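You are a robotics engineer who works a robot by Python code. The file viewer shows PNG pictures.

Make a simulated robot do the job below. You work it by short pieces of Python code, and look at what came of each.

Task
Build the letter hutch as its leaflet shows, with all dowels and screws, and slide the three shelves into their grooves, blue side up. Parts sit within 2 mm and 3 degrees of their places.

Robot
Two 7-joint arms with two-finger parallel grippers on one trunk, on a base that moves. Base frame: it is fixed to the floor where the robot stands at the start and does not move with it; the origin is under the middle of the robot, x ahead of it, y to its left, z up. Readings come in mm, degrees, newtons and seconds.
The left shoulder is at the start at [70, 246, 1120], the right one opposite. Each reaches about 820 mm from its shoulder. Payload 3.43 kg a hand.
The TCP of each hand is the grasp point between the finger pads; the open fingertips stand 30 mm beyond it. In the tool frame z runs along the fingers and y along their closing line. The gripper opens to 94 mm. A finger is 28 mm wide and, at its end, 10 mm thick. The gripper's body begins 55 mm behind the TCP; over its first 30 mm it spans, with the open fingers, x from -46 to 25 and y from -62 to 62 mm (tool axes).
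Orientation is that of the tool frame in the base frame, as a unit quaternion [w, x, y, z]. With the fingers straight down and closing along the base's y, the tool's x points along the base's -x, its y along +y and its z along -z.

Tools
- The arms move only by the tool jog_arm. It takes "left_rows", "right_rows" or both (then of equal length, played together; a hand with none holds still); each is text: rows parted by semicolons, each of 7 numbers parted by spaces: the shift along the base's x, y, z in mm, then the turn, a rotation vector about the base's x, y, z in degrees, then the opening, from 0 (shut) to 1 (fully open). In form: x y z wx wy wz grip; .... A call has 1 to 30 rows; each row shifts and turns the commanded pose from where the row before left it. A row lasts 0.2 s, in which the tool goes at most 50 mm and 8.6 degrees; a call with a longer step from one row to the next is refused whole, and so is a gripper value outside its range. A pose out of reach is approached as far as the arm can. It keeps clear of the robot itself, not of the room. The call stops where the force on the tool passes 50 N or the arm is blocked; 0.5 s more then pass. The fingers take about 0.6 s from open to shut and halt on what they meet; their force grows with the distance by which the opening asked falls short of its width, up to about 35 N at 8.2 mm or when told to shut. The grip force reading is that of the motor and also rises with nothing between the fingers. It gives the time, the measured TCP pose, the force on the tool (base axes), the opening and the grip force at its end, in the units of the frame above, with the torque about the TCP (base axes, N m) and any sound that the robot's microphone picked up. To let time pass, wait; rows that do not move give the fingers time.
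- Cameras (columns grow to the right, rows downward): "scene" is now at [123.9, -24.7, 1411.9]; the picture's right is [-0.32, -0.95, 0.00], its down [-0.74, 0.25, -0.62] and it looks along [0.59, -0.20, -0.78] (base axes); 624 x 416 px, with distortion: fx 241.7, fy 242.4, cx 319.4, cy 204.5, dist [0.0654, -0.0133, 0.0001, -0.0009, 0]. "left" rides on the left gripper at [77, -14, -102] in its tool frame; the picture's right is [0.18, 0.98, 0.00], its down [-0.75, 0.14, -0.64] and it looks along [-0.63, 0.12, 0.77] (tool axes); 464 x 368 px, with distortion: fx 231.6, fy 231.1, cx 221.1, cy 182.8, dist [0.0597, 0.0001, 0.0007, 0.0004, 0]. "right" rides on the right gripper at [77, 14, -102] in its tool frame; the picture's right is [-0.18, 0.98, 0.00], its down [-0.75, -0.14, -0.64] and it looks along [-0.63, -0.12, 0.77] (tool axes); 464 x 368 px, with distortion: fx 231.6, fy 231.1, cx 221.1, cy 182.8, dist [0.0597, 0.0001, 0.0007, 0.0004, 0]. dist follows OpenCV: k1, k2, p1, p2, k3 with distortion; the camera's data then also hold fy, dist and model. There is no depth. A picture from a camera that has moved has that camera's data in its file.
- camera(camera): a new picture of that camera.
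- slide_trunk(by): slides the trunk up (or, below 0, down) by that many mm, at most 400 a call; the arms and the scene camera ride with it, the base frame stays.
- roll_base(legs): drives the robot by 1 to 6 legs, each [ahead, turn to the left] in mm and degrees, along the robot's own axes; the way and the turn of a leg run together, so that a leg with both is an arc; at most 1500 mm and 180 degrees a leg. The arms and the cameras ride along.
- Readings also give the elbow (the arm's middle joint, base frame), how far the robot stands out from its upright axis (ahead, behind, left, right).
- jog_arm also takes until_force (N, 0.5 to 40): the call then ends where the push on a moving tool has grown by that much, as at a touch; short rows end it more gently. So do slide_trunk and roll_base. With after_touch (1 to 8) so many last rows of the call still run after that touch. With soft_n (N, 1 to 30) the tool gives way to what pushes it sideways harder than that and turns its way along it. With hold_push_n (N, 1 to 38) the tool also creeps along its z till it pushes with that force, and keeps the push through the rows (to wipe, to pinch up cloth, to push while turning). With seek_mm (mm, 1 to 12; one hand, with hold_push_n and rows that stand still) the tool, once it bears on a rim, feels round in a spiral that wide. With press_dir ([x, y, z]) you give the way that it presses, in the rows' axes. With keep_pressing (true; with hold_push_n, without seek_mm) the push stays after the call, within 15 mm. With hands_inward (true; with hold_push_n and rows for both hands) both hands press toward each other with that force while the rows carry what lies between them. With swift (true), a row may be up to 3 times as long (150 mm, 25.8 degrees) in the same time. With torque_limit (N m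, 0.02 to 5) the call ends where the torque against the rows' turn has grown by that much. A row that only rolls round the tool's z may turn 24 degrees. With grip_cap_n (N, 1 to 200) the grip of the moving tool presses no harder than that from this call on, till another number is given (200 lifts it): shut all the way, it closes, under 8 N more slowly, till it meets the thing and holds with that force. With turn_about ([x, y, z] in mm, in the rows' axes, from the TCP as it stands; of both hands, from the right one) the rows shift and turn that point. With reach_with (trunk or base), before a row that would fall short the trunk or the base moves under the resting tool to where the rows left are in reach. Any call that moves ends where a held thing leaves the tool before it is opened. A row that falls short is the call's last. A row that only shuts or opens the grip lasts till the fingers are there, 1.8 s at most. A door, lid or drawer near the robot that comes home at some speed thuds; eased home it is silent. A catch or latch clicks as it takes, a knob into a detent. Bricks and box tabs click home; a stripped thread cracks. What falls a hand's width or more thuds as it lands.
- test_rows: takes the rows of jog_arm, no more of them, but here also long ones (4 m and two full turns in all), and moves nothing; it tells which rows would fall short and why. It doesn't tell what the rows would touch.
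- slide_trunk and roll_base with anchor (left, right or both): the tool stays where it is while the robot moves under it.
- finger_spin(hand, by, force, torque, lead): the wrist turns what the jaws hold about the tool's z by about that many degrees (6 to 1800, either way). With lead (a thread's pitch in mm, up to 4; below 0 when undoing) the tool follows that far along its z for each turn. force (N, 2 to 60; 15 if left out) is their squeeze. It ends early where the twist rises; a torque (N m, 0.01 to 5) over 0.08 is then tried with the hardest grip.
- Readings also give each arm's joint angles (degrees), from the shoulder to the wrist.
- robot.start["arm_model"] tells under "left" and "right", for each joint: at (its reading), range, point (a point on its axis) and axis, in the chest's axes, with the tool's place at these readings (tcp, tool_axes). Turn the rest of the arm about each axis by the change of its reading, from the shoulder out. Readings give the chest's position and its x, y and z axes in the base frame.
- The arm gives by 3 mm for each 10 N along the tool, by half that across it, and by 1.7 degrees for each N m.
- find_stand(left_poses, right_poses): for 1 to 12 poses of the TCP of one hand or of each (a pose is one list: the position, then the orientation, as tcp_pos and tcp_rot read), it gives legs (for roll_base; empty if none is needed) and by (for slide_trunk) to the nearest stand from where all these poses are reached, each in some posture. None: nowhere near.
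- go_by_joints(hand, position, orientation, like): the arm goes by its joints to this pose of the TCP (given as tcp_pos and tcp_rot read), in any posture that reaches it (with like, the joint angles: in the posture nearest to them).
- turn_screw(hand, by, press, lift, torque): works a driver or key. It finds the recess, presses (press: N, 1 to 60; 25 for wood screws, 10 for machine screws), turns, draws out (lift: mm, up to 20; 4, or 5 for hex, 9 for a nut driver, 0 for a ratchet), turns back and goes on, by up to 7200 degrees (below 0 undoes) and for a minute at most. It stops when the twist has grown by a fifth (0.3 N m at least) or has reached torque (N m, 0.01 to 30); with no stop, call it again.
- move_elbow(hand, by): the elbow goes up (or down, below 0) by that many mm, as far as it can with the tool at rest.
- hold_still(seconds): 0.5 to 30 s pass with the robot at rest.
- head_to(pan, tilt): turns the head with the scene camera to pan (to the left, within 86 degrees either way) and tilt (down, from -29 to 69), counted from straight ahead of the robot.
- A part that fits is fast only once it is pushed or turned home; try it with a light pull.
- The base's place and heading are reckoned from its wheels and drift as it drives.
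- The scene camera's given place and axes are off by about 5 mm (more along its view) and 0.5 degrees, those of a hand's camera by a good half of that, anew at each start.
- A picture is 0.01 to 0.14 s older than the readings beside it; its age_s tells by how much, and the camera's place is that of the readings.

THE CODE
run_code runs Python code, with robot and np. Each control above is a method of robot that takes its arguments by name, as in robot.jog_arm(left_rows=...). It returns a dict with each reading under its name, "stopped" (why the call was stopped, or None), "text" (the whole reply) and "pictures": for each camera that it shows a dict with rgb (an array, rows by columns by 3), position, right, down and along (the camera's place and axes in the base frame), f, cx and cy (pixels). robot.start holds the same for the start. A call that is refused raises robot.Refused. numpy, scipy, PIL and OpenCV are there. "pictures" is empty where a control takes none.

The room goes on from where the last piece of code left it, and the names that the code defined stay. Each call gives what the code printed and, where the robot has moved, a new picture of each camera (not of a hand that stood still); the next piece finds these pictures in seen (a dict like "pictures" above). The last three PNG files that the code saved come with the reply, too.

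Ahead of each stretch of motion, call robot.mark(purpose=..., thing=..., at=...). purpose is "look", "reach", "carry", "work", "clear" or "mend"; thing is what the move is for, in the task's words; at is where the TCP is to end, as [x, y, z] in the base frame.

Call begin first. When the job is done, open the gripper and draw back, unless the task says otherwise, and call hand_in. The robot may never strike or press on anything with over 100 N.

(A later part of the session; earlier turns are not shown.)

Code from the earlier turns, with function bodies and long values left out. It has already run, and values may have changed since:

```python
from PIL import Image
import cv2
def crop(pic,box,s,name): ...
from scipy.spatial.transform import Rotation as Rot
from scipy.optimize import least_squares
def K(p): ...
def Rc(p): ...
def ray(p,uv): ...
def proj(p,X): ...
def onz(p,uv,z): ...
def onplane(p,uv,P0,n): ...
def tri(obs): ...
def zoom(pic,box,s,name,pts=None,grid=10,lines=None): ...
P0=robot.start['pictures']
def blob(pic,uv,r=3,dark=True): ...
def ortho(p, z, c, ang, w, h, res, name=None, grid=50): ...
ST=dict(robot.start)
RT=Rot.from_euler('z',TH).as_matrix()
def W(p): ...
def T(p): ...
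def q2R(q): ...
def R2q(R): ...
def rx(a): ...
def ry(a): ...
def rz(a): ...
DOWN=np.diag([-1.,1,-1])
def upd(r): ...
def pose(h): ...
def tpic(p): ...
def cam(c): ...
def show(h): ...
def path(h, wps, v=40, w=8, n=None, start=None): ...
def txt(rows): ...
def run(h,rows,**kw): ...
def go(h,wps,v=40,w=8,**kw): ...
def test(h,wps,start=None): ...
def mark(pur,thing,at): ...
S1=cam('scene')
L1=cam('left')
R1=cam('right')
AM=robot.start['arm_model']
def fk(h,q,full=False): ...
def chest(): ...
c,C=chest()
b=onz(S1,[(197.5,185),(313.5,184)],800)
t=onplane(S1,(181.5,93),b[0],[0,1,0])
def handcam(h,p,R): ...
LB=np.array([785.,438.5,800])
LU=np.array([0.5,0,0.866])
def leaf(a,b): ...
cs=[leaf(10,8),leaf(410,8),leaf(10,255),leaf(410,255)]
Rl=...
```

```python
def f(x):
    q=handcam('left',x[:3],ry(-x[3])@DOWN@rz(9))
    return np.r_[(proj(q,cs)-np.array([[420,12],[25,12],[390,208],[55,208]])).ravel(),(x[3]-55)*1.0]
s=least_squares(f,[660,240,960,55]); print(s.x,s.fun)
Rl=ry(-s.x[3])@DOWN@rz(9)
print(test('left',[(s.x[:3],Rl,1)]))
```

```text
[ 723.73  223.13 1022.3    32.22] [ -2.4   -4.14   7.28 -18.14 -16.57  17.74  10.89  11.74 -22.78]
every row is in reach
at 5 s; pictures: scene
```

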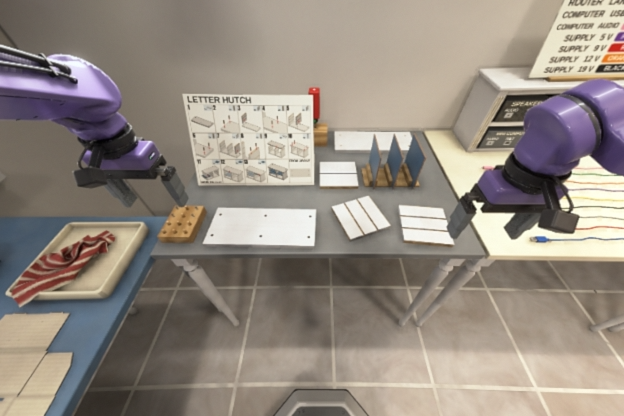

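```python
Rl=ry(-38)@DOWN@rz(9)
mark('look','leaflet',[720,225,1012])
go('left',[([720,225,1012],Rl,1)]); show('left')
def avgcam(c,n=4):
    ps=[cam(c) for _ in range(n)]; q=dict(ps[-1]); q['rgb']=np.mean([p['rgb'].astype(float) for p in ps],0).round().astype('u1'); return q
L2=avgcam('left')
def warp(p,O,ex,ey,w,h,res):
    nu,nv=int(w/res),int(h/res)
    uu,vv=np.meshgrid((np.arange(nu)+.5)*res,(np.arange(nv)+.5)*res)
    X=(np.array(O)+uu[...,None]*np.array(ex)+vv[...,None]*np.array(ey)).reshape(-1,3)
    cc=(X-p['position'])@Rc(p)
    x=cc[:,0]/cc[:,2];y=cc[:,1]/cc[:,2];k=p['dist'];r2=x*x+y*y
    g=1+k[0]*r2+k[1]*r2**2
    xd=x*g+2*k[2]*x*y+k[3]*(r2+2*x*x); yd=y*g+k[2]*(r2+2*y*y)+2*k[3]*x*y
    mu=(xd*p['f']+p['cx']); mv=(yd*p['fy']+p['cy']); bad=(cc[:,2]<1)|(r2>4); mu[bad]=-9
    return cv2.remap(p['rgb'],mu.reshape(nv,nu).astype('f4'),mv.reshape(nv,nu).astype('f4'),cv2.INTER_CUBIC)
def sharp(im,s=3,a=1.2):
    return np.clip(im.astype(float)*(1+a)-a*cv2.GaussianBlur(im.astype(float),(0,0),s),0,255).astype('u1')
Image.fromarray(sharp(warp(L2,leaf(-10,305),[0,-1,0],-LU,440,320,0.28),5)).save('a.png')
```

```text
left pos [ 719.61  223.75 1014.6 ] z [0.618, 0.002, -0.786] y [0.118, 0.988, 0.095] F [ 0.4  0.9 -0.4] Tq [ 0.03 -0.07 -0.02] open 94.0 0.1 
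   j [134.9, -4.8, -2.3, 74.4, 13.7, -26.0, -4.2] elb [ 297.41  222.24 1302.6 ] stop None
at 7 s; pictures: scene, left, a.png
```

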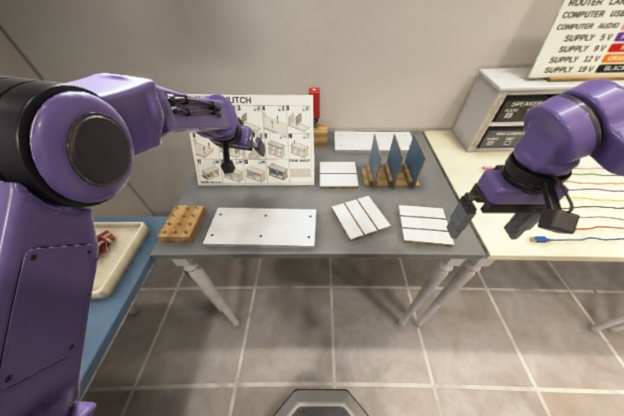

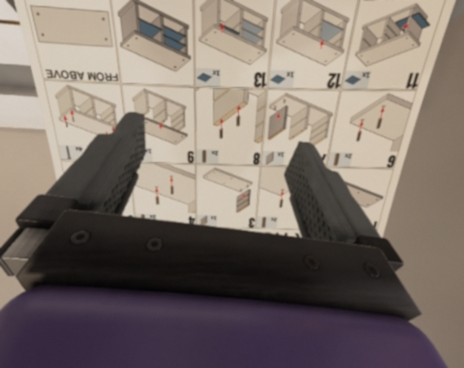

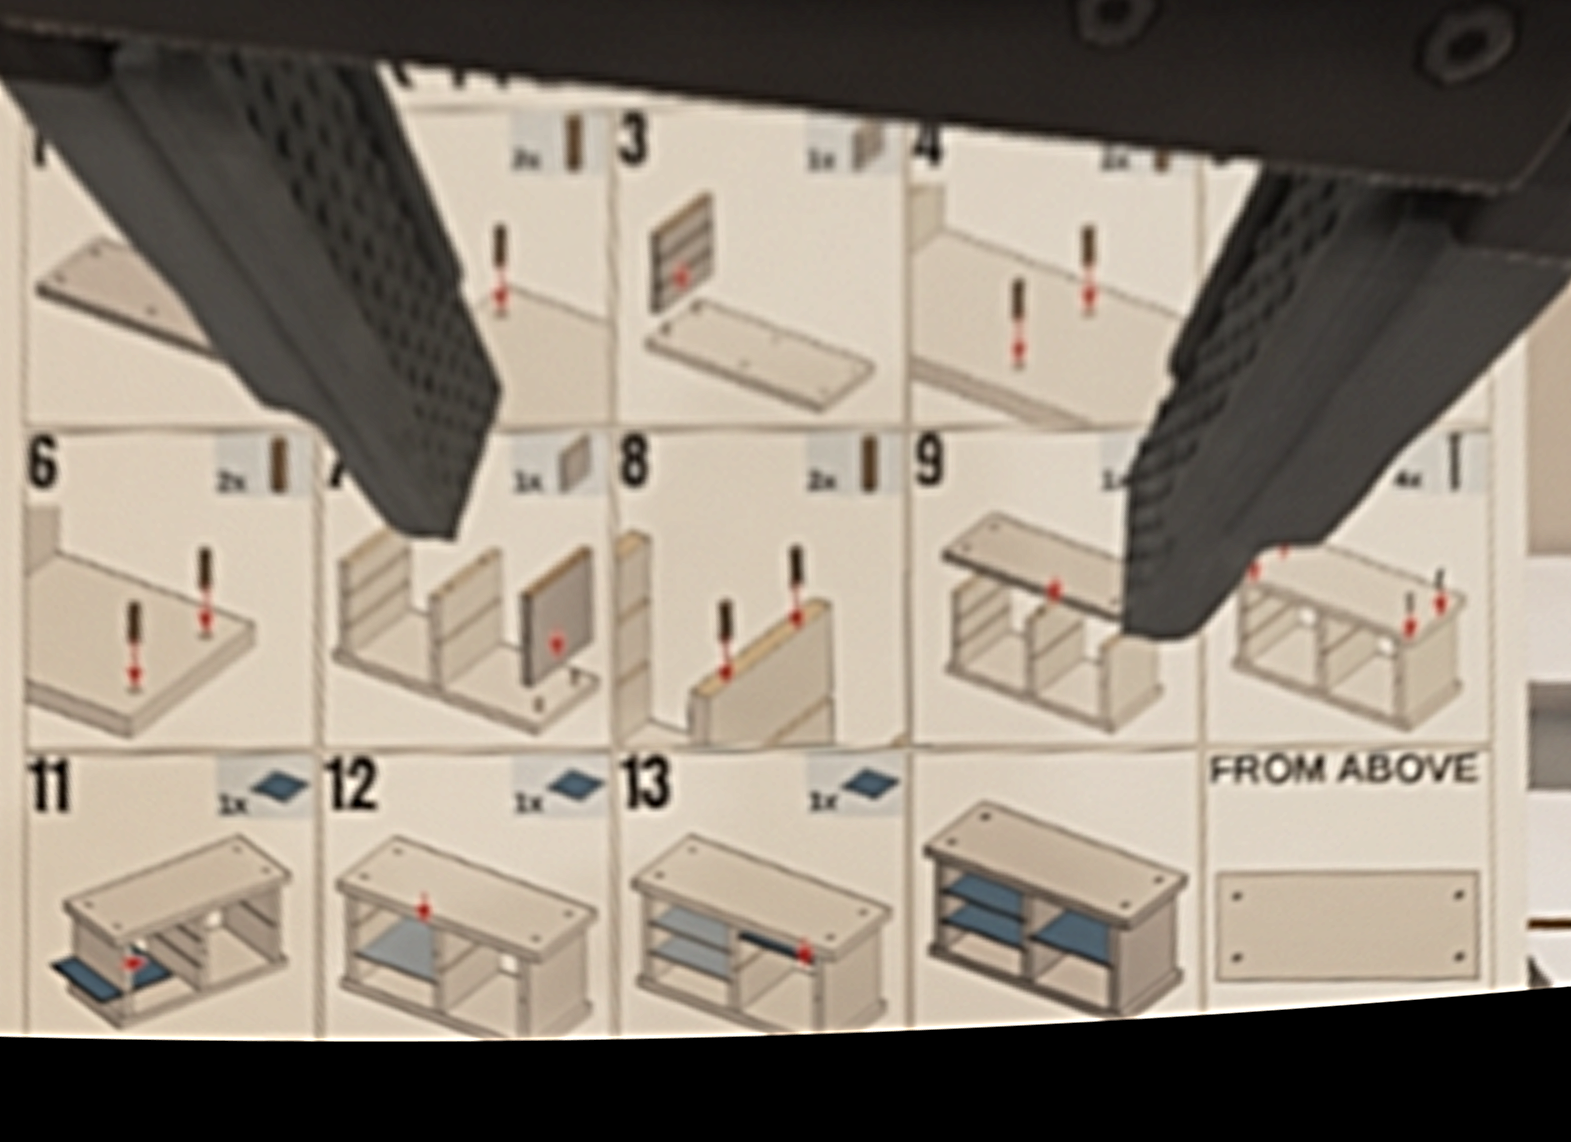

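```python
Image.fromarray(sharp(warp(L2,leaf(160,265),[0,-1,0],-LU,170,180,0.13),9)).save('a.png')
ortho(L1,815,W([590,230,0])*0+np.array([590,250,0]),0,480,220,0.33,'b.png',20)
ortho(S1,815,np.array([700,-30,0]),0,1000,500,0.65,'c.png',50)
for z in (810,815,820):
  print(z,onz(L1,[blob(L1,a) for a in [(203,110.5),(196,152),(106,90),(12,119)]],z).tolist())
print(onz(S1,[blob(S1,a) for a in [(211.5,234.2),(220,213.6),(260,235.2),(265,214.8),(308,236.2),(309.6,215.5)]],815))
```

```text
810 [[553.5857235684473, 325.089200340457, 810.0], [634.7270901953676, 322.435530138343, 810.0], [548.7465447412985, 178.60434140254446, 810.0], [624.8909979730777, 29.640726356982498, 810.0]]
815 [[551.4506020149358, 325.1093136550365, 815.0], [631.4659435707082, 322.4924692953054, 815.0], [546.6785780424519, 180.65727263188816, 815.0], [621.7663499915252, 33.76087400383341, 815.0]]
820 [[549.3154804614244, 325.12942696961596, 820.0], [628.2047969460486, 322.5494084522678, 820.0], [544.6106113436052, 182.71020386123192, 820.0], [618.6417020099727, 37.881021650684204, 820.0]]
[[553.87 317.55 815.  ]
 [632.92 314.21 815.  ]
 [548.72 173.63 815.  ]
 [627.07 170.69 815.  ]
 [544.07  30.21 815.  ]
 [623.26  27.62 815.  ]]
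at 7 s; pictures: a.png, b.png, c.png
```

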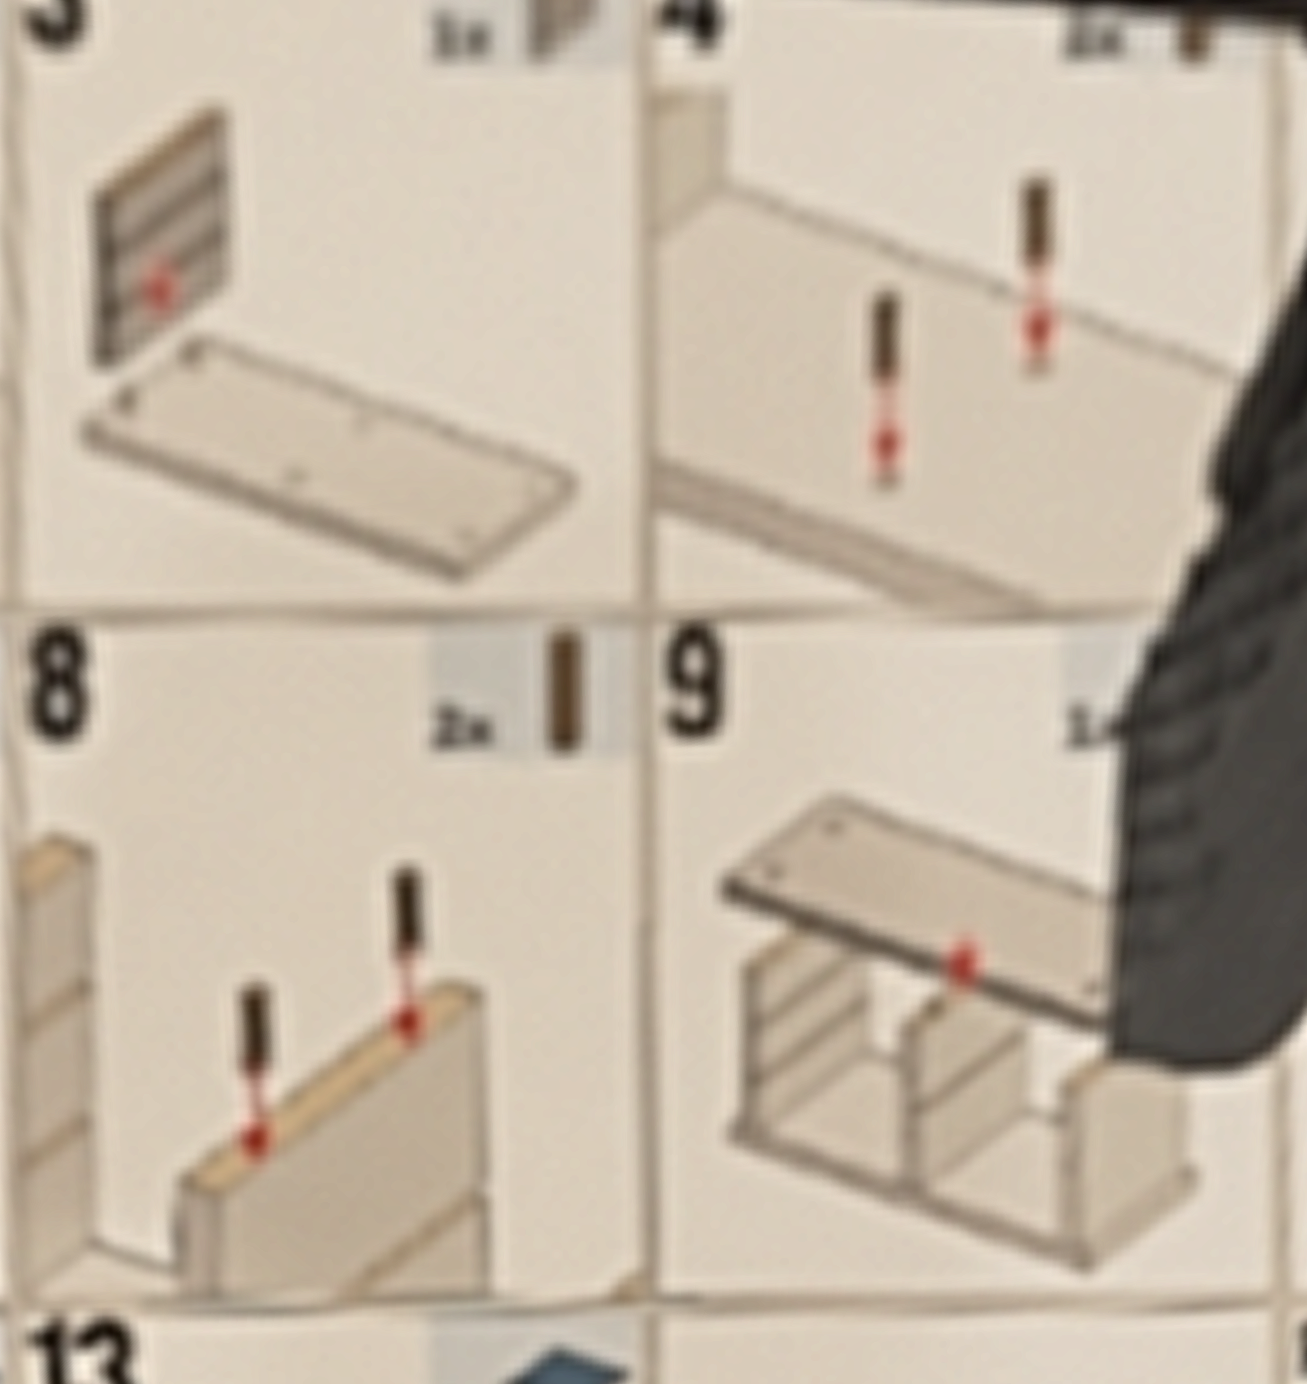

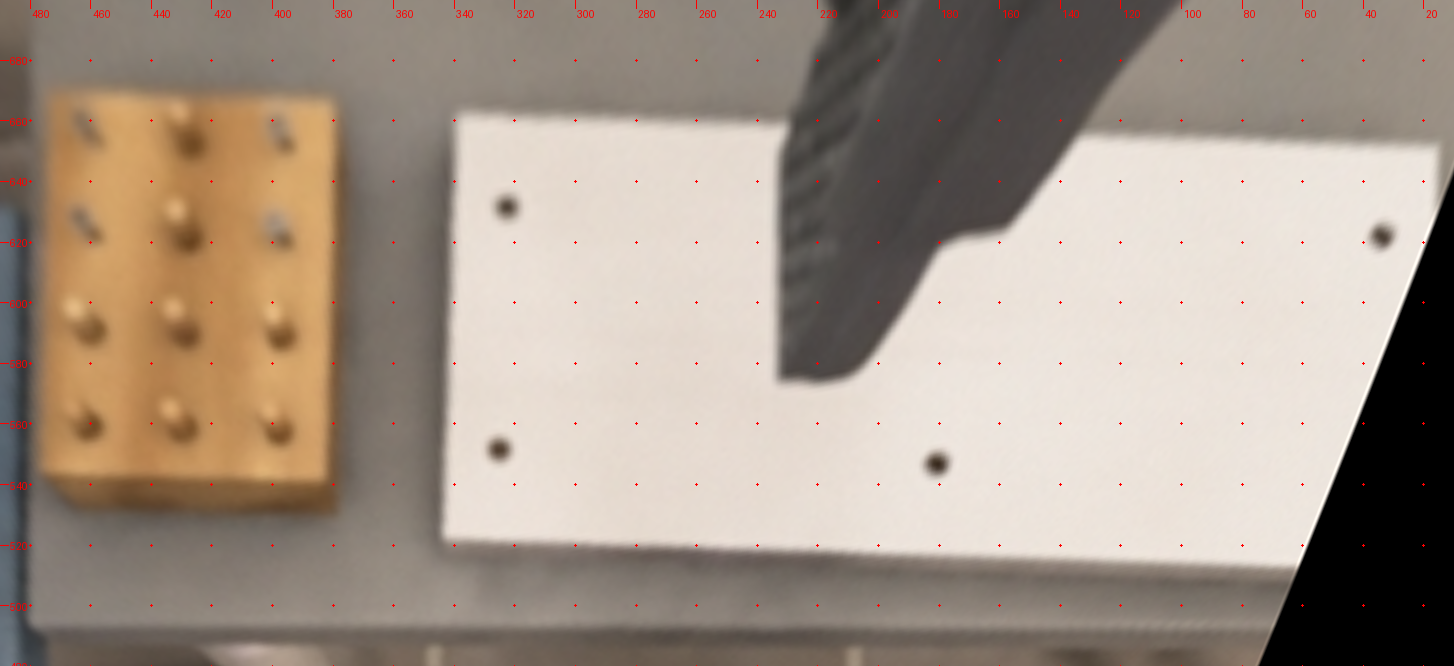

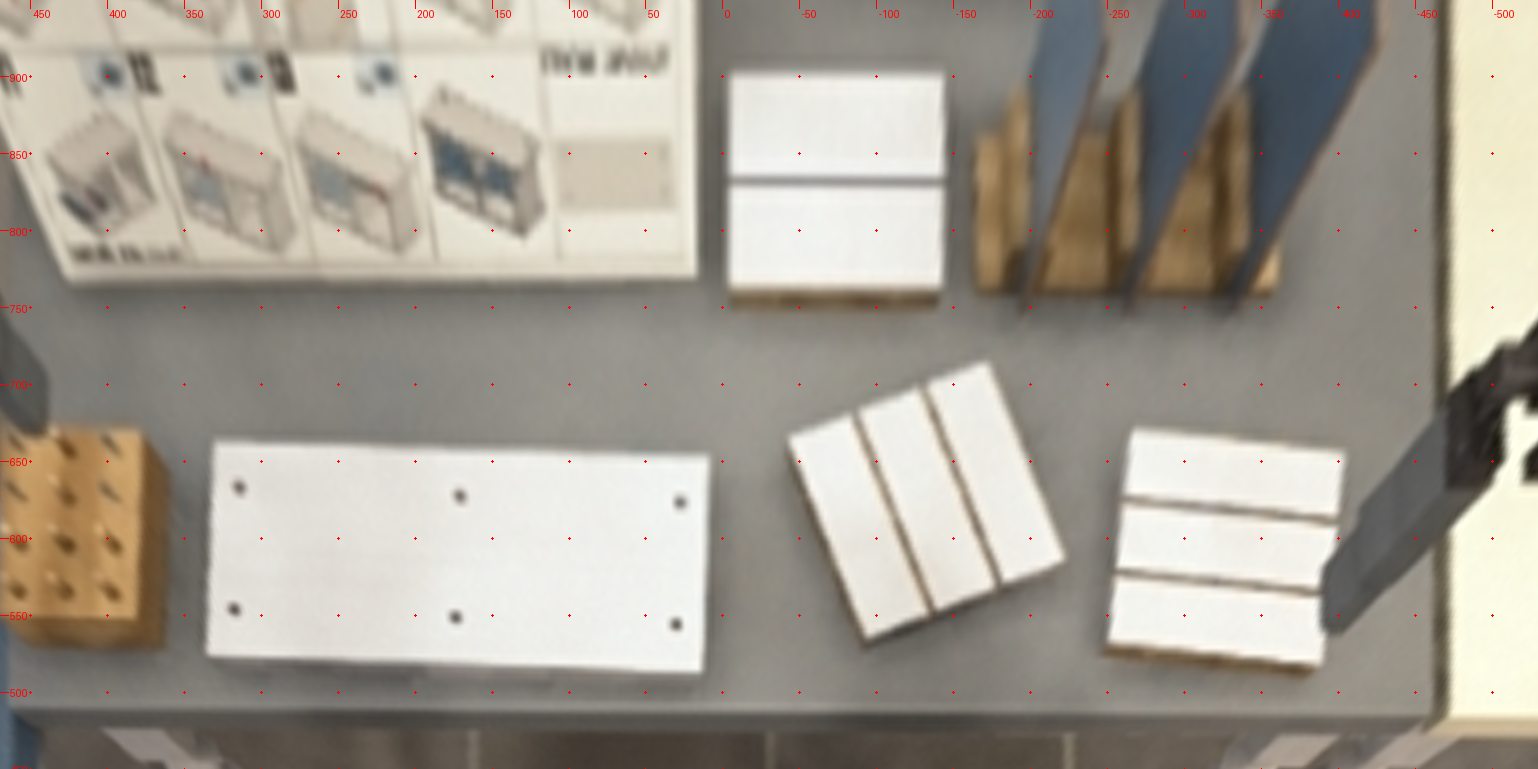

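```python
R1=avgcam('right',8); S2=avgcam('scene',8)
def enh(im,lo=None,hi=None):
    im=im.astype(float); lo=np.percentile(im,1) if lo is None else lo; hi=np.percentile(im,99) if hi is None else hi
    return np.clip((im-lo)/(hi-lo)*255,0,255).astype('u1')
zoom(enh(R1['rgb'],40,200),(180,125,275,155),14,'a.png')
zoom(enh(P0['right']['rgb'],40,220),(0,60,180,135),8,'b.png')
zoom(enh(S2['rgb'],20,180),(310,170,460,250),10,'c.png')
```

```text
at 7 s; pictures: a.png, b.png, c.png
```

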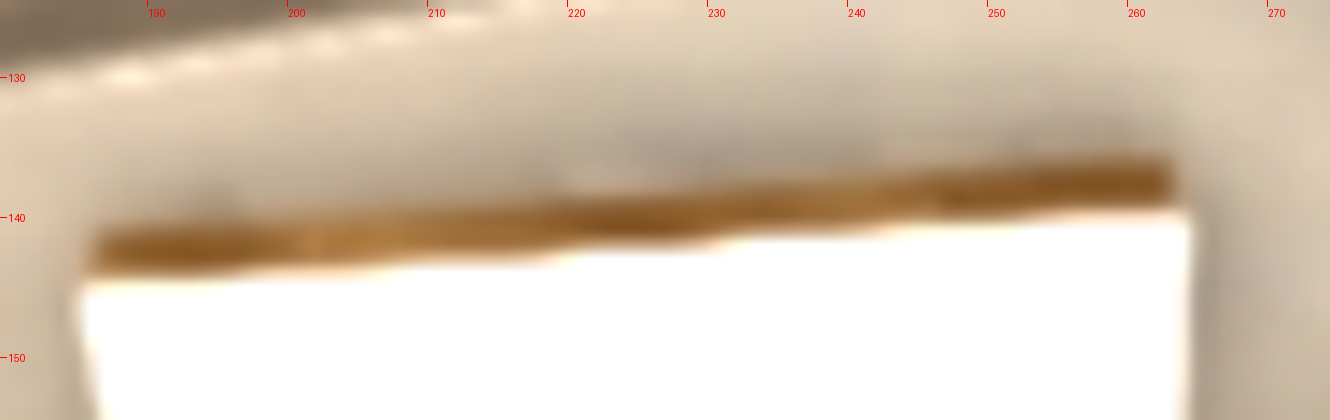

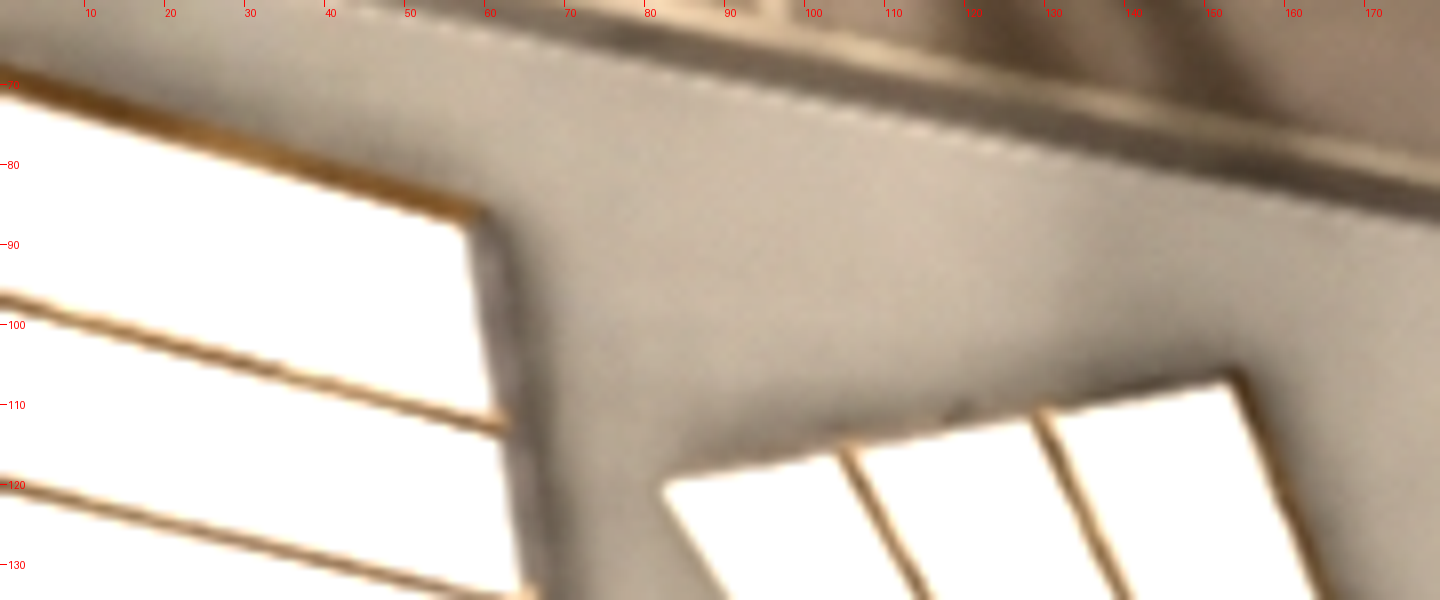

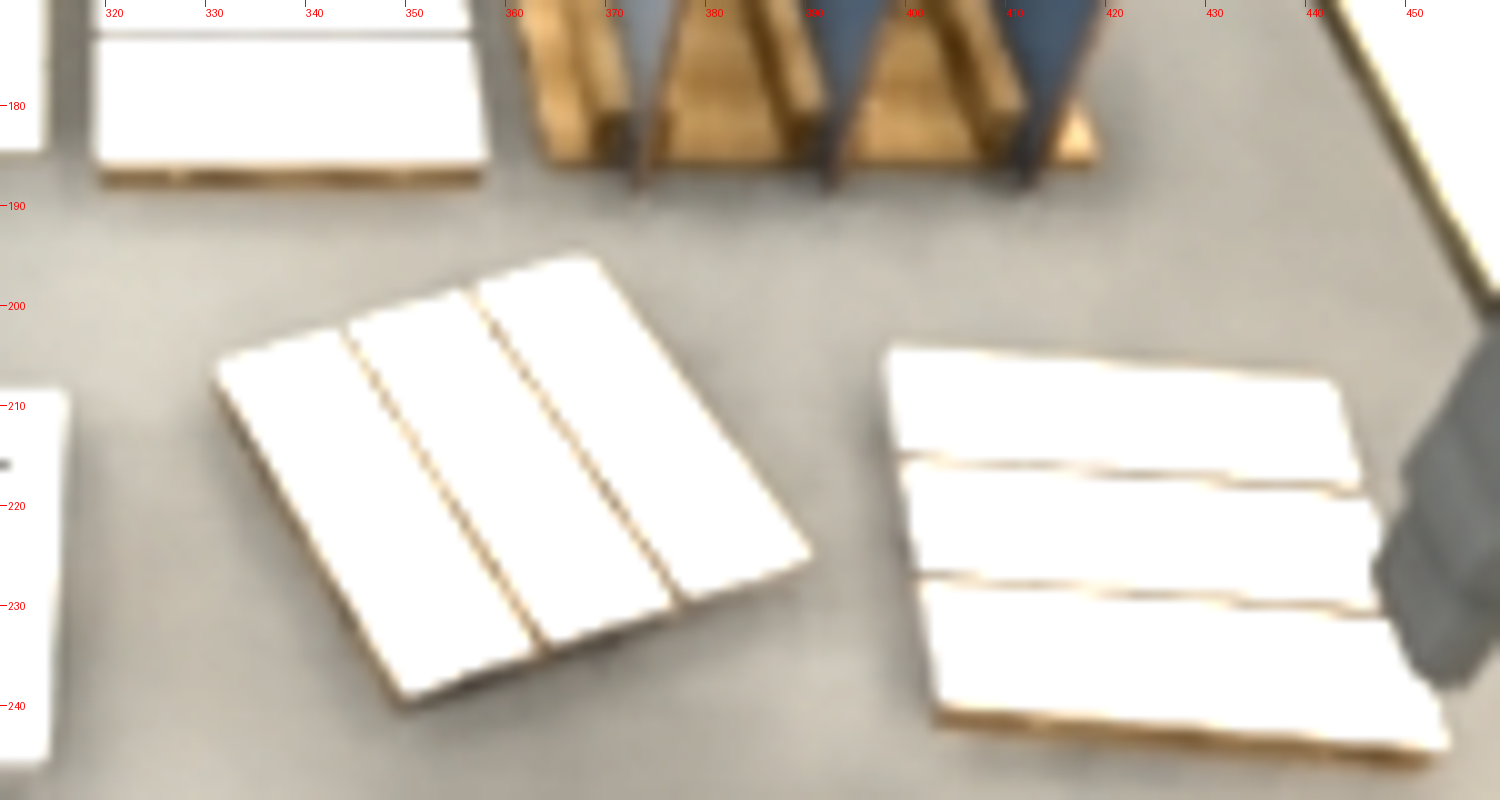

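```python
mark('reach','dowel',[560,398,870])
go('left',[([575,365,960],DOWN,0.26)]); show('left')
L3=avgcam('left')
zoom(L3,(60,0,400,200),4,'a.png',grid=20)
```

```text
left pos [573.85 368.53 956.8 ] z [-0.003, -0.005, -1.0] y [0.004, 1.0, -0.005] F [ 0.16 -0.69  0.2 ] Tq [-0.03 -0.    0.  ] open 24.8 0.1 
   j [136.8, 9.5, -10.2, 79.4, 18.5, -66.5, 4.0] elb [ 286.85  297.46 1307.9 ] stop None
at 9 s; pictures: scene, left, a.png
```

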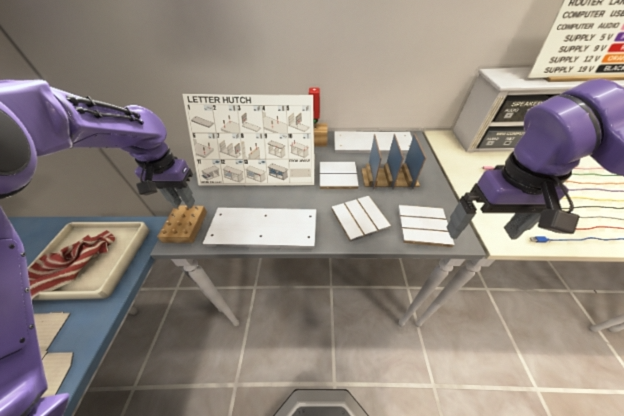

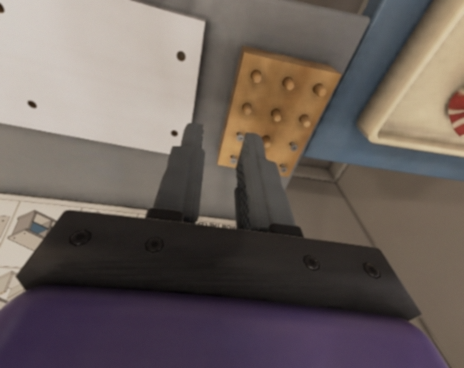

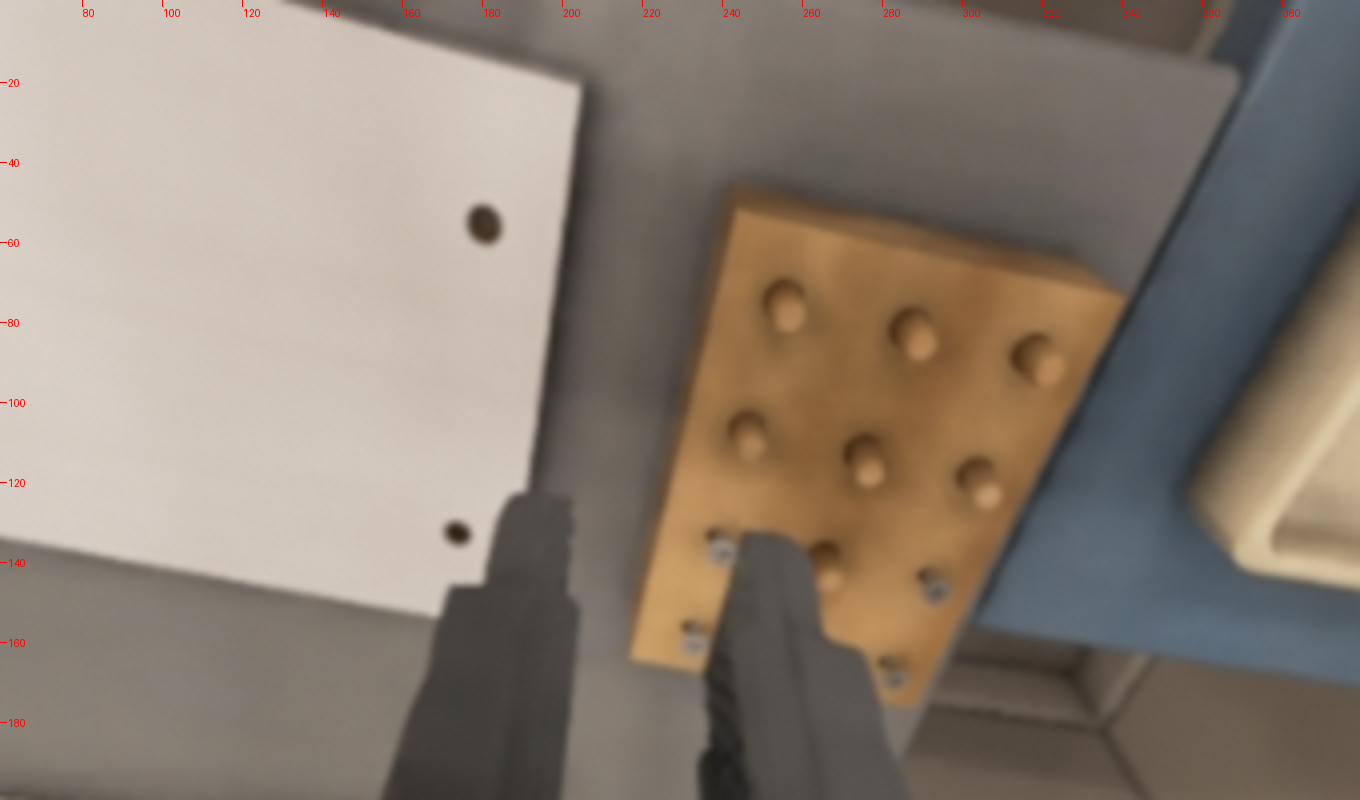

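```python
for a,b in [((203,110.5),(180.5,55.5)),((196,152),(173.5,132.5)),((106,90),(1,8)),]:
    try: print(tri([(L1,blob(L1,a,5)),(L3,blob(L3,b,8))]))
    except Exception as e: print(e)
print('corner',tri([(L1,(218,94)),(L3,(204.8,20.8))]))
print('blk',tri([(L1,(239.3,110.7)),(L3,(243,51.7))]),tri([(L1,(223,172.8)),(L3,(216.5,164.2))]))
tops1=[(247.7,125),(266.3,129),(284,132.5),(242,142.3),(260,146),(277.8,149),(254.8,160.8)]
tops3=[(256.3,78.3),(289.3,85.7),(321.3,91.5),(247,110.5),(276.7,117.3),(306,123),(266.5,143)]
for a,b in zip(tops1,tops3): print(tri([(L1,a),(L3,b)]))
print('tablecorner',tri([(L1,(312,90.5)),(L3,(369,16.5))]))
for z in (812,815,818): print(z,onz(L3,[blob(L3,a,8) for a in [(180.5,55.5),(173.5,132.5),(32,104)]],z).tolist())
zoom(L3,(225,40,345,180),9,'a.png',pts=tops3)
```

```text
(array([552.52, 324.37, 813.76]), [array([-0.49,  0.22]), array([ 0.84, -0.39])])
(array([648.58, 321.84, 789.7 ]), [array([-0.22,  0.24]), array([ 0.34, -0.36])])
index 0 is out of bounds for axis 1 with size 0
corner (array([522.88, 343.16, 812.72]), [array([-0.57,  0.13]), array([ 1.01, -0.25])])
blk (array([537.1 , 379.27, 825.39]), [array([-0.33, -0.01]), array([ 0.58, -0.  ])]) (array([654.24, 375.83, 833.25]), [array([-0.29,  0.22]), array([ 0.45, -0.35])])
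(array([553.95, 395.86, 833.38]), [array([-0.58, -0.08]), array([1.01, 0.12])])
(array([554.67, 426.67, 834.69]), [array([-0.2 , -0.09]), array([0.35, 0.15])])
(array([552.84, 454.14, 841.13]), [array([0.08, 0.07]), array([-0.15, -0.11])])
(array([582.45, 393.78, 838.79]), [array([-0.29, -0.03]), array([0.48, 0.05])])
(array([585.03, 425.18, 836.52]), [array([-0.24, -0.12]), array([0.41, 0.2 ])])
(array([586.5 , 456.96, 834.54]), [array([-0.1, -0.1]), array([0.17, 0.16])])
(array([615.39, 424.69, 835.99]), [array([-0.38, -0.21]), array([0.61, 0.34])])
tablecorner (array([497.98, 487.96, 794.18]), [array([-0.54, -0.35]), array([0.97, 0.58])])
812 [[553.3842924930162, 323.40906101538025, 812.0], [636.5800282875018, 324.06950708519565, 812.0], [630.072508430318, 174.23438311196503, 812.0]]
815 [[552.7008953869058, 323.76943769850317, 815.0], [634.8845176072492, 324.42184914459824, 815.0], [628.4561646583036, 176.40953689853586, 815.0]]
818 [[552.0174982807954, 324.1298143816261, 818.0], [633.1890069269966, 324.7741912040008, 818.0], [626.8398208862892, 178.58469068510666, 818.0]]
at 9 s; pictures: a.png
```

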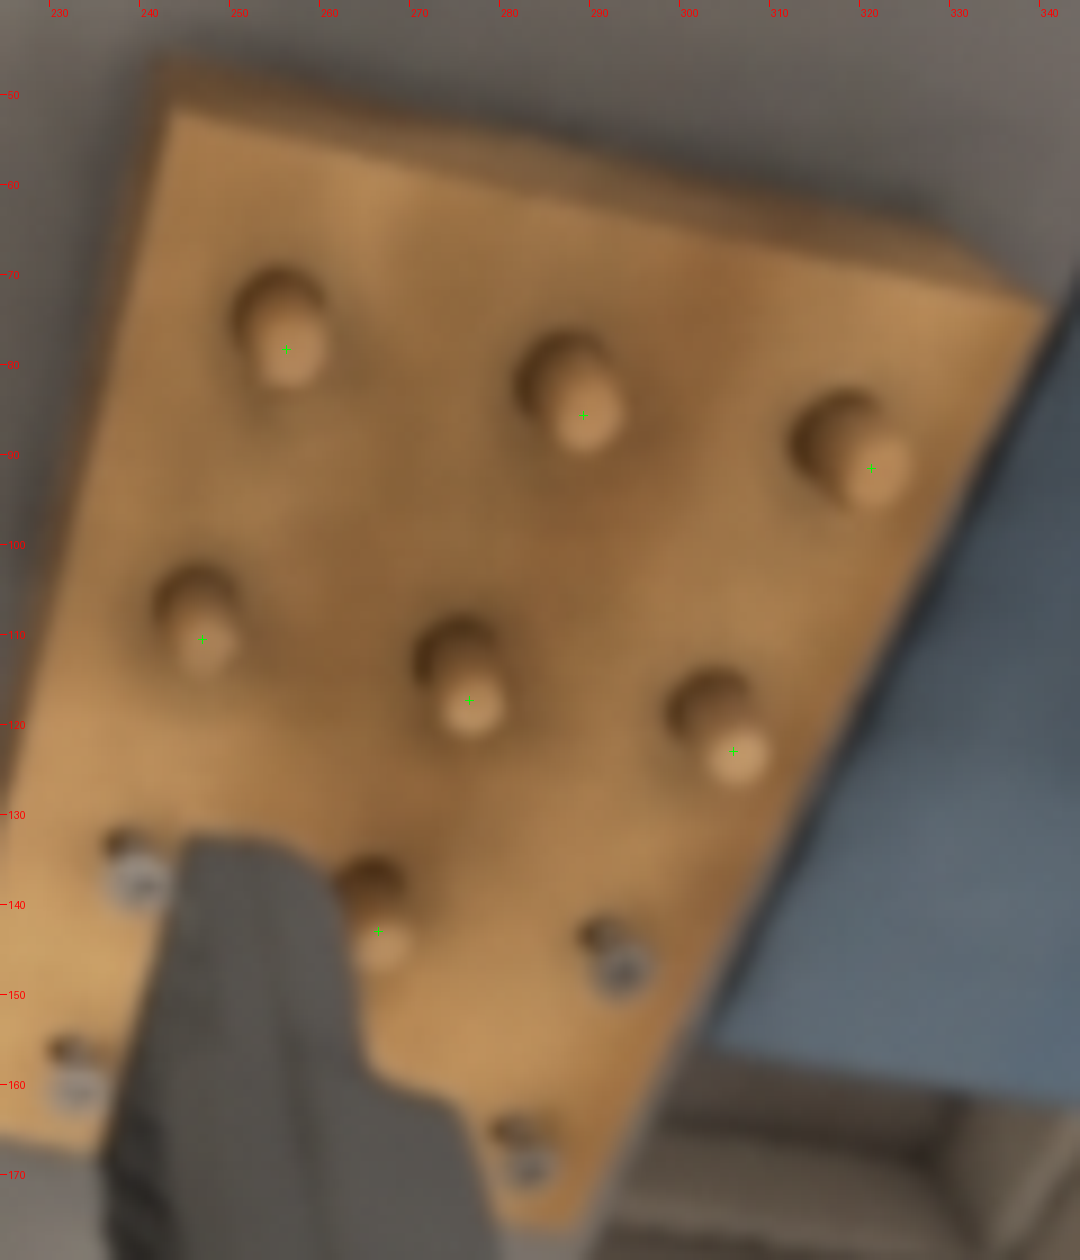

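```python
from scipy import ndimage as ndi
def spot(pic,uv,r=10,dark=True,frac=0.5):
    g=cv2.cvtColor(pic['rgb'],cv2.COLOR_RGB2GRAY).astype('f4')
    if not dark: g=255-g
    s=6; u,v=np.round(uv).astype(int)
    gp=np.pad(g,r,mode='edge'); w=gp[v:v+2*r+1,u:u+2*r+1]
    w=cv2.resize(w,None,fx=s,fy=s,interpolation=cv2.INTER_CUBIC)
    c=(r*s+s//2); k=2*s; sub=w[c-k:c+k+1,c-k:c+k+1]; iy,ix=np.unravel_index(sub.argmin(),sub.shape); iy+=c-k; ix+=c-k
    bg=np.percentile(w,70); m=w<(w[iy,ix]*(1-frac)+bg*frac)
    lab,_=ndi.label(m); yy,xx=np.nonzero(lab==lab[iy,ix])
    return np.array([(xx.mean()+.5)/s-.5+u-r,(yy.mean()+.5)/s-.5+v-r])
h1=[spot(L1,a,6) for a in [(203,110.5),(196,152),(106,90),(12,119)]]
h3=[spot(L3,a,9) for a in [(180.5,55.5),(173.5,132.5),(32,104)]]
print(h1,h3)
for i in (0,1): print(tri([(L1,h1[i]),(L3,h3[i])]))
for z in (812,816,820):
    A=onz(L1,h1,z);B=onz(L3,h3,z)
    print(z,A.round(1).tolist(),B.round(1).tolist(),np.linalg.norm(A[0]-A[1]),np.linalg.norm(A[0]-A[2]),np.linalg.norm(B[0]-B[1]),np.linalg.norm(B[1]-B[2]))
for z in (835,840,845): print(z,onz(L3,tops3,z).round(1)[:,:2].tolist())
print(L3['position'],L3['tcp'], L3['tcp'][1].T@(L3['position']-L3['tcp'][0]),L1['tcp'][1].T@(L1['position']-L1['tcp'][0]),L2['tcp'][1].T@(L2['position']-L2['tcp'][0]))
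```

```text
[array([203.08, 110.74]), array([195.92, 152.78]), array([105.73,  89.47]), array([ 11.3 , 118.15])] [array([180.59,  55.69]), array([173.93, 132.85]), array([ 31.69, 103.91])]
(array([552.55, 324.37, 813.69]), [array([-0.49,  0.22]), array([ 0.83, -0.38])])
(array([631.77, 322.  , 815.82]), [array([-0.33,  0.37]), array([ 0.52, -0.58])])
812 [[552.8, 325.1, 812.0], [633.4, 322.5, 812.0], [547.9, 179.4, 812.0], [623.6, 31.3, 812.0]] [[553.4, 323.4, 812.0], [634.7, 321.0, 812.0], [630.1, 174.2, 812.0]] 80.63849674053348 145.76535472608617 81.39497926090614 146.7897174760345
816 [[551.1, 325.1, 816.0], [630.8, 322.5, 816.0], [546.3, 181.0, 816.0], [621.1, 34.6, 816.0]] [[552.5, 323.9, 816.0], [632.5, 321.5, 816.0], [627.9, 177.1, 816.0]] 79.73826233650854 144.13805520360685 80.07470384710403 144.40870016093263
820 [[549.4, 325.1, 820.0], [628.2, 322.5, 820.0], [544.6, 182.7, 820.0], [618.6, 37.9, 820.0]] [[551.6, 324.4, 820.0], [630.3, 322.0, 820.0], [625.8, 180.0, 820.0]] 78.83802793248346 142.51075568112753 78.75442843330183 142.02768284583067
835 [[553.6, 394.6], [554.5, 426.2], [554.5, 457.2], [584.0, 394.0], [585.5, 425.2], [586.2, 456.5], [615.6, 424.2]]
840 [[552.3, 393.7], [553.2, 424.6], [553.2, 454.8], [582.0, 393.1], [583.5, 423.6], [584.2, 454.2], [613.0, 422.6]]
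845 [[551.1, 392.8], [552.0, 422.9], [551.9, 452.5], [580.1, 392.2], [581.6, 422.0], [582.2, 451.9], [610.3, 421.0]]
[ 497.21  353.03 1058.6 ] (array([573.85, 368.53, 956.8 ]), array([[-1.,  0., -0.],
       [ 0.,  1., -0.],
       [ 0., -0., -1.]])) [  76.91  -16.24 -101.48] [  78.67  -14.34 -101.14] [  78.7   -13.6  -100.16]
at 9 s; pictures: none, as the robot has not moved
```

```python
r=robot.camera(camera='left'); print(r.keys()); print(r['text'])
print(open('now.json').read()[:1500])
```

```text
dict_keys(['stopped', 'text', 'taken', 'pictures'])
taken
{"scene": "pics/040_scene", "right": "pics/040_right", "left": "pics/040_left"}
at 9 s; pictures: none, as the robot has not moved
```

```python
r=upd(robot.hold_still(seconds=0.5)); show('left'); print(r['text'])
p=cam('left'); print(p['position'], p['tcp'][1].T@(p['position']-p['tcp'][0]), (p['tcp'][1].T@Rc(p)).round(4).tolist())
for q in (L1,L2,L3): print((q['tcp'][1].T@Rc(q)).round(4).tolist())
```

```text
left pos [573.9  368.65 956.7 ] z [-0.005, -0.005, -1.0] y [0.004, 1.0, -0.005] F [ 0.85 -0.53  0.4 ] Tq [ 0.04  0.04 -0.01] open 24.8 0.0 
   j [136.7, 9.5, -10.2, 79.4, 18.6, -66.6, 4.1] elb [ 286.85  297.46 1307.9 ] stop None
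t: 9.7
left_tcp_pos: [667.9, 138.5, 956.7]
left_tcp_rot: [-0.003, 0.184, 0.983, -0.002]
left_force: [0.6, -0.8, 0.4]
left_mean force: [-0.13, -0.09, 0.48]
left_wrist_torque: [0.05, 0.02, -0.01]
left_opening: 24.8
left_grasp_force: 0.0
left_joint angles: [136.7, 9.5, -10.2, 79.4, 18.6, -66.6, 4.1]
left_elbow: [374.4, 174.9, 1307.9]
right_tcp_pos: [266.0, -419.4, 1067.5]
right_tcp_rot: [0.0, 0.184, 0.983, 0.0]
right_force: [-0.5, -0.1, 0.1]
right_mean force: [-0.33, 0.23, -0.22]
right_wrist_torque: [0.04, 0.01, -0.02]
right_opening: 94.2
right_grasp_force: 0.1
right_joint angles: [169.4, 59.3, 25.9, 120.9, 90.4, 102.9, -172.7]
right_elbow: [-59.1, -500.8, 1270.9]
trunk travel left (down, up): [-700.0, 140.0]
robot x, y, heading: [-0.8, 0.7, -21.1]
stands out: [623.0, 272.0, 422.0, 569.0]
chest position: [-0.0, -1.4, 1119.5]
chest axes: [[0.9321, -0.3623, -0.0001], [0.3623, 0.9321, 0.0], [0.0001, -0.0001, 1.0]]
head pan, tilt: [0.0, 48.0]
[ 497.4  353.1 1058.6] [  76.98  -16.34 -101.42] [[0.1847, -0.7516, -0.6332], [0.9828, 0.1413, 0.119], [0.0, -0.6443, 0.7648]]
[[0.1851, -0.7516, -0.6331], [0.9827, 0.1419, 0.1188], [0.0005, -0.6441, 0.7649]]
[[0.1833, -0.7535, -0.6314], [0.9831, 0.1428, 0.1149], [0.0036, -0.6418, 0.7669]]
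[[0.1846, -0.7523, -0.6324], [0.9828, 0.1419, 0.1181], [0.0009, -0.6434, 0.7656]]
at 10 s; pictures: scene
```

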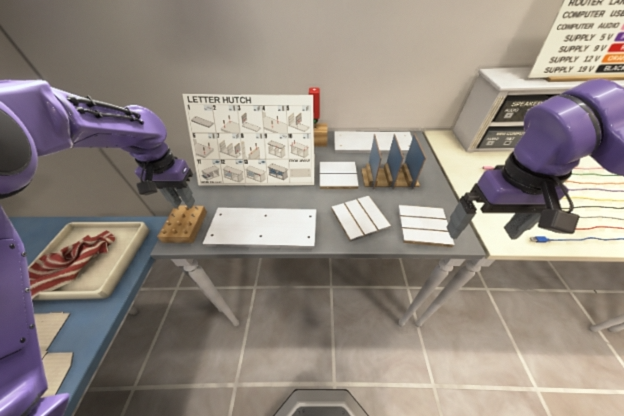

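```python
def mount(h):
    s=1 if h=='left' else -1; a=np.radians(10.62); t=np.radians(40)
    r=np.array([s*np.sin(a),np.cos(a),0]); hd=np.array([-np.cos(a),s*np.sin(a),0])
    al=hd*np.sin(t)+np.array([0,0,np.cos(t)]); dn=np.cross(al,r)
    return np.array([77,-14.4*s,-102.]),np.array([r,dn,al]).T
def cpose(p):
    o,M=mount(p['name']); R=Rc(p)@M.T
    return p['position']-R@o,R
def rpose(h): return T(ST[h+'_tcp_pos']), RT.T@q2R(ST[h+'_tcp_rot'])
def cam(c):
    r=robot.camera(camera=c); p=tpic(r['pictures'][c]); p['name']=c
    if c!='scene': p['tcp']=cpose(p)
    return p
def pose(h): return cam(h)['tcp']
def show(h):
    p,R=pose(h)
    print(h,'pos',p,'read',rpose(h)[0],'z',R[:,2].round(3).tolist(),'y',R[:,1].round(3).tolist(),'F',T(ST[h+'_force']),'Tq',T(ST[h+'_wrist_torque']),'open',ST[h+'_opening'],ST[h+'_grasp_force'],'\n   j',ST[h+'_joint angles'],'elb',T(ST[h+'_elbow']),'stop',ST.get('stopped'))
for q in (L1,L2,L3,R1): q['tcp']=cpose(q); print(q['tcp'][0],q['tcp'][1].round(4).tolist())
mark('reach','dowel',[552.5,393.7,860])
go('left',[([552.5,393.7,884],DOWN,0.22)]); show('left')
L4=avgcam('left')
zoom(L4,(150,60,330,200),7,'a.png',pts=proj(L4,[[552.5,393.7,839],[552.5,393.7,827]]))
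```

```text
[ 476.78  340.52 1068.28] [[-1.0, 0.0047, -0.0001], [0.0047, 1.0, -0.0006], [0.0001, -0.0006, -1.0]]
[ 719.49  224.35 1012.04] [[-0.7776, 0.1213, 0.617], [0.1528, 0.9883, -0.0017], [-0.61, 0.093, -0.787]]
[574.02 366.63 956.35] [[-1.0, 0.0032, -0.0023], [0.0032, 1.0, -0.0054], [0.0023, -0.0054, -1.0]]
[ 396.71 -295.82 1068.7 ] [[-1.0, 0.0033, -0.0013], [0.0033, 1.0, -0.0004], [0.0013, -0.0004, -1.0]]
left pos [550.36 393.81 884.59] read [550.54 394.07 885.2 ] z [0.004, 0.004, -1.0] y [0.005, 1.0, 0.004] F [ 0.75  0.29 -0.8 ] Tq [ 0.03  0.04 -0.03] open 21.1 0.1 
   j [131.7, 11.9, -12.6, 84.4, 16.2, -53.4, -4.5] elb [ 298.62  311.18 1283.7 ] stop None
at 11 s; pictures: scene, left, a.png
```

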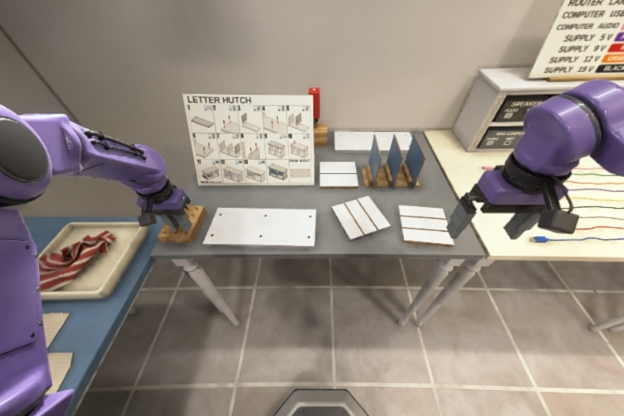

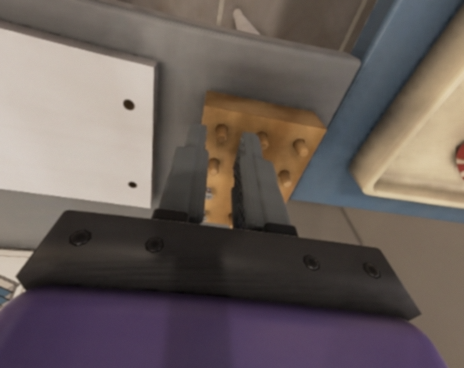

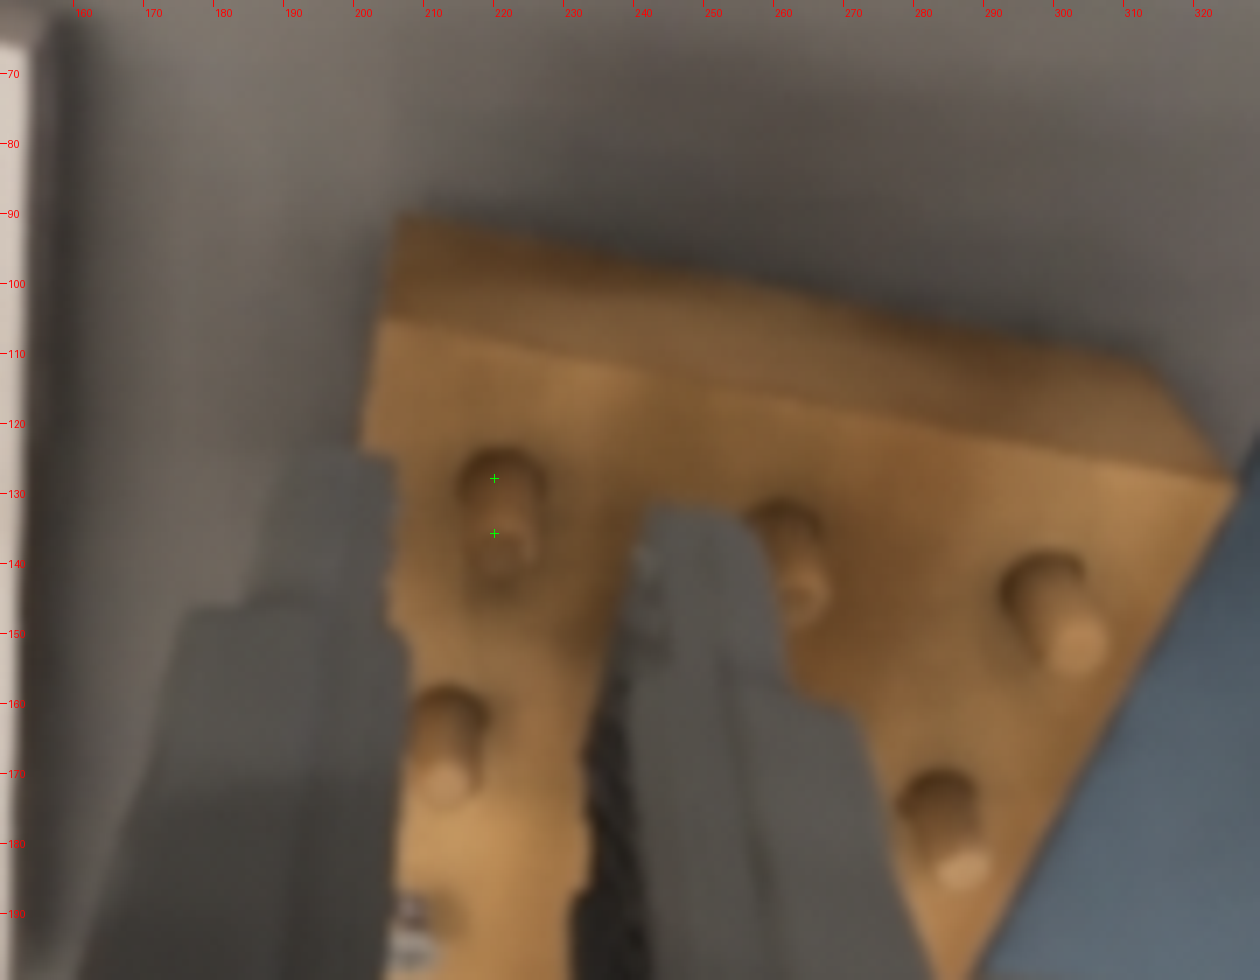

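```python
h4=[spot(L4,a,9) for a in [(128.5,104),(132.5,185)]]
for i in (0,1): print(tri([(L3,h3[i]),(L4,h4[i])]), onz(L4,h4[i],816))
for a,b in [((256.3,78.3),(221,139)),((321.3,91.5),(303.3,152.2)),((247,110.8),(213,171.7)),((306.3,123.5),(287,183.6))]: print('top',tri([(L3,a),(L4,b)]))
print('blk',tri([(L3,(243,51.7)),(L4,(203.5,105.2))]),tri([(L3,(341.5,73.3)),(L4,(327,129))]))
print('blkbottom',tri([(L3,(242,45.5)),(L4,(206,90))]))
p,R=L4['tcp']
for uv in [(205.8,124.7),(241.7,132)]:
    X=onplane(L4,uv,p+30*R[:,2],R[:,2]); print(R.T@(X-p))
```

```text
(array([553.31, 323.61, 812.7 ]), [array([0.1 , 0.12]), array([-0.14, -0.14])]) [551.87 324.77 816.  ]
(array([634.03, 321.21, 813.37]), [array([0.06, 0.05]), array([-0.08, -0.05])]) [631.63 322.17 816.  ]
top (array([551.29, 393.46, 845.07]), [array([0.71, 0.42]), array([-0.91, -0.5 ])])
top (array([551.83, 453.17, 845.09]), [array([0.79, 0.07]), array([-0.95, -0.16])])
top (array([580.63, 392.76, 844.68]), [array([0.44, 0.24]), array([-0.55, -0.28])])
top (array([583.37, 453.7 , 843.21]), [array([0.47, 0.08]), array([-0.56, -0.14])])
blk (array([536.87, 378.85, 828.42]), [array([0.41, 0.37]), array([-0.55, -0.42])]) (array([537.58, 468.78, 832.38]), [array([ 0.38, -0.01]), array([-0.46, -0.03])])
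blkbottom (array([537.06, 379.6 , 798.06]), [array([0.03, 0.03]), array([-0.04, -0.03])])
[ 12.18 -11.79  30.  ]
[11.44 11.02 30.  ]
at 11 s; pictures: none, as the robot has not moved
```

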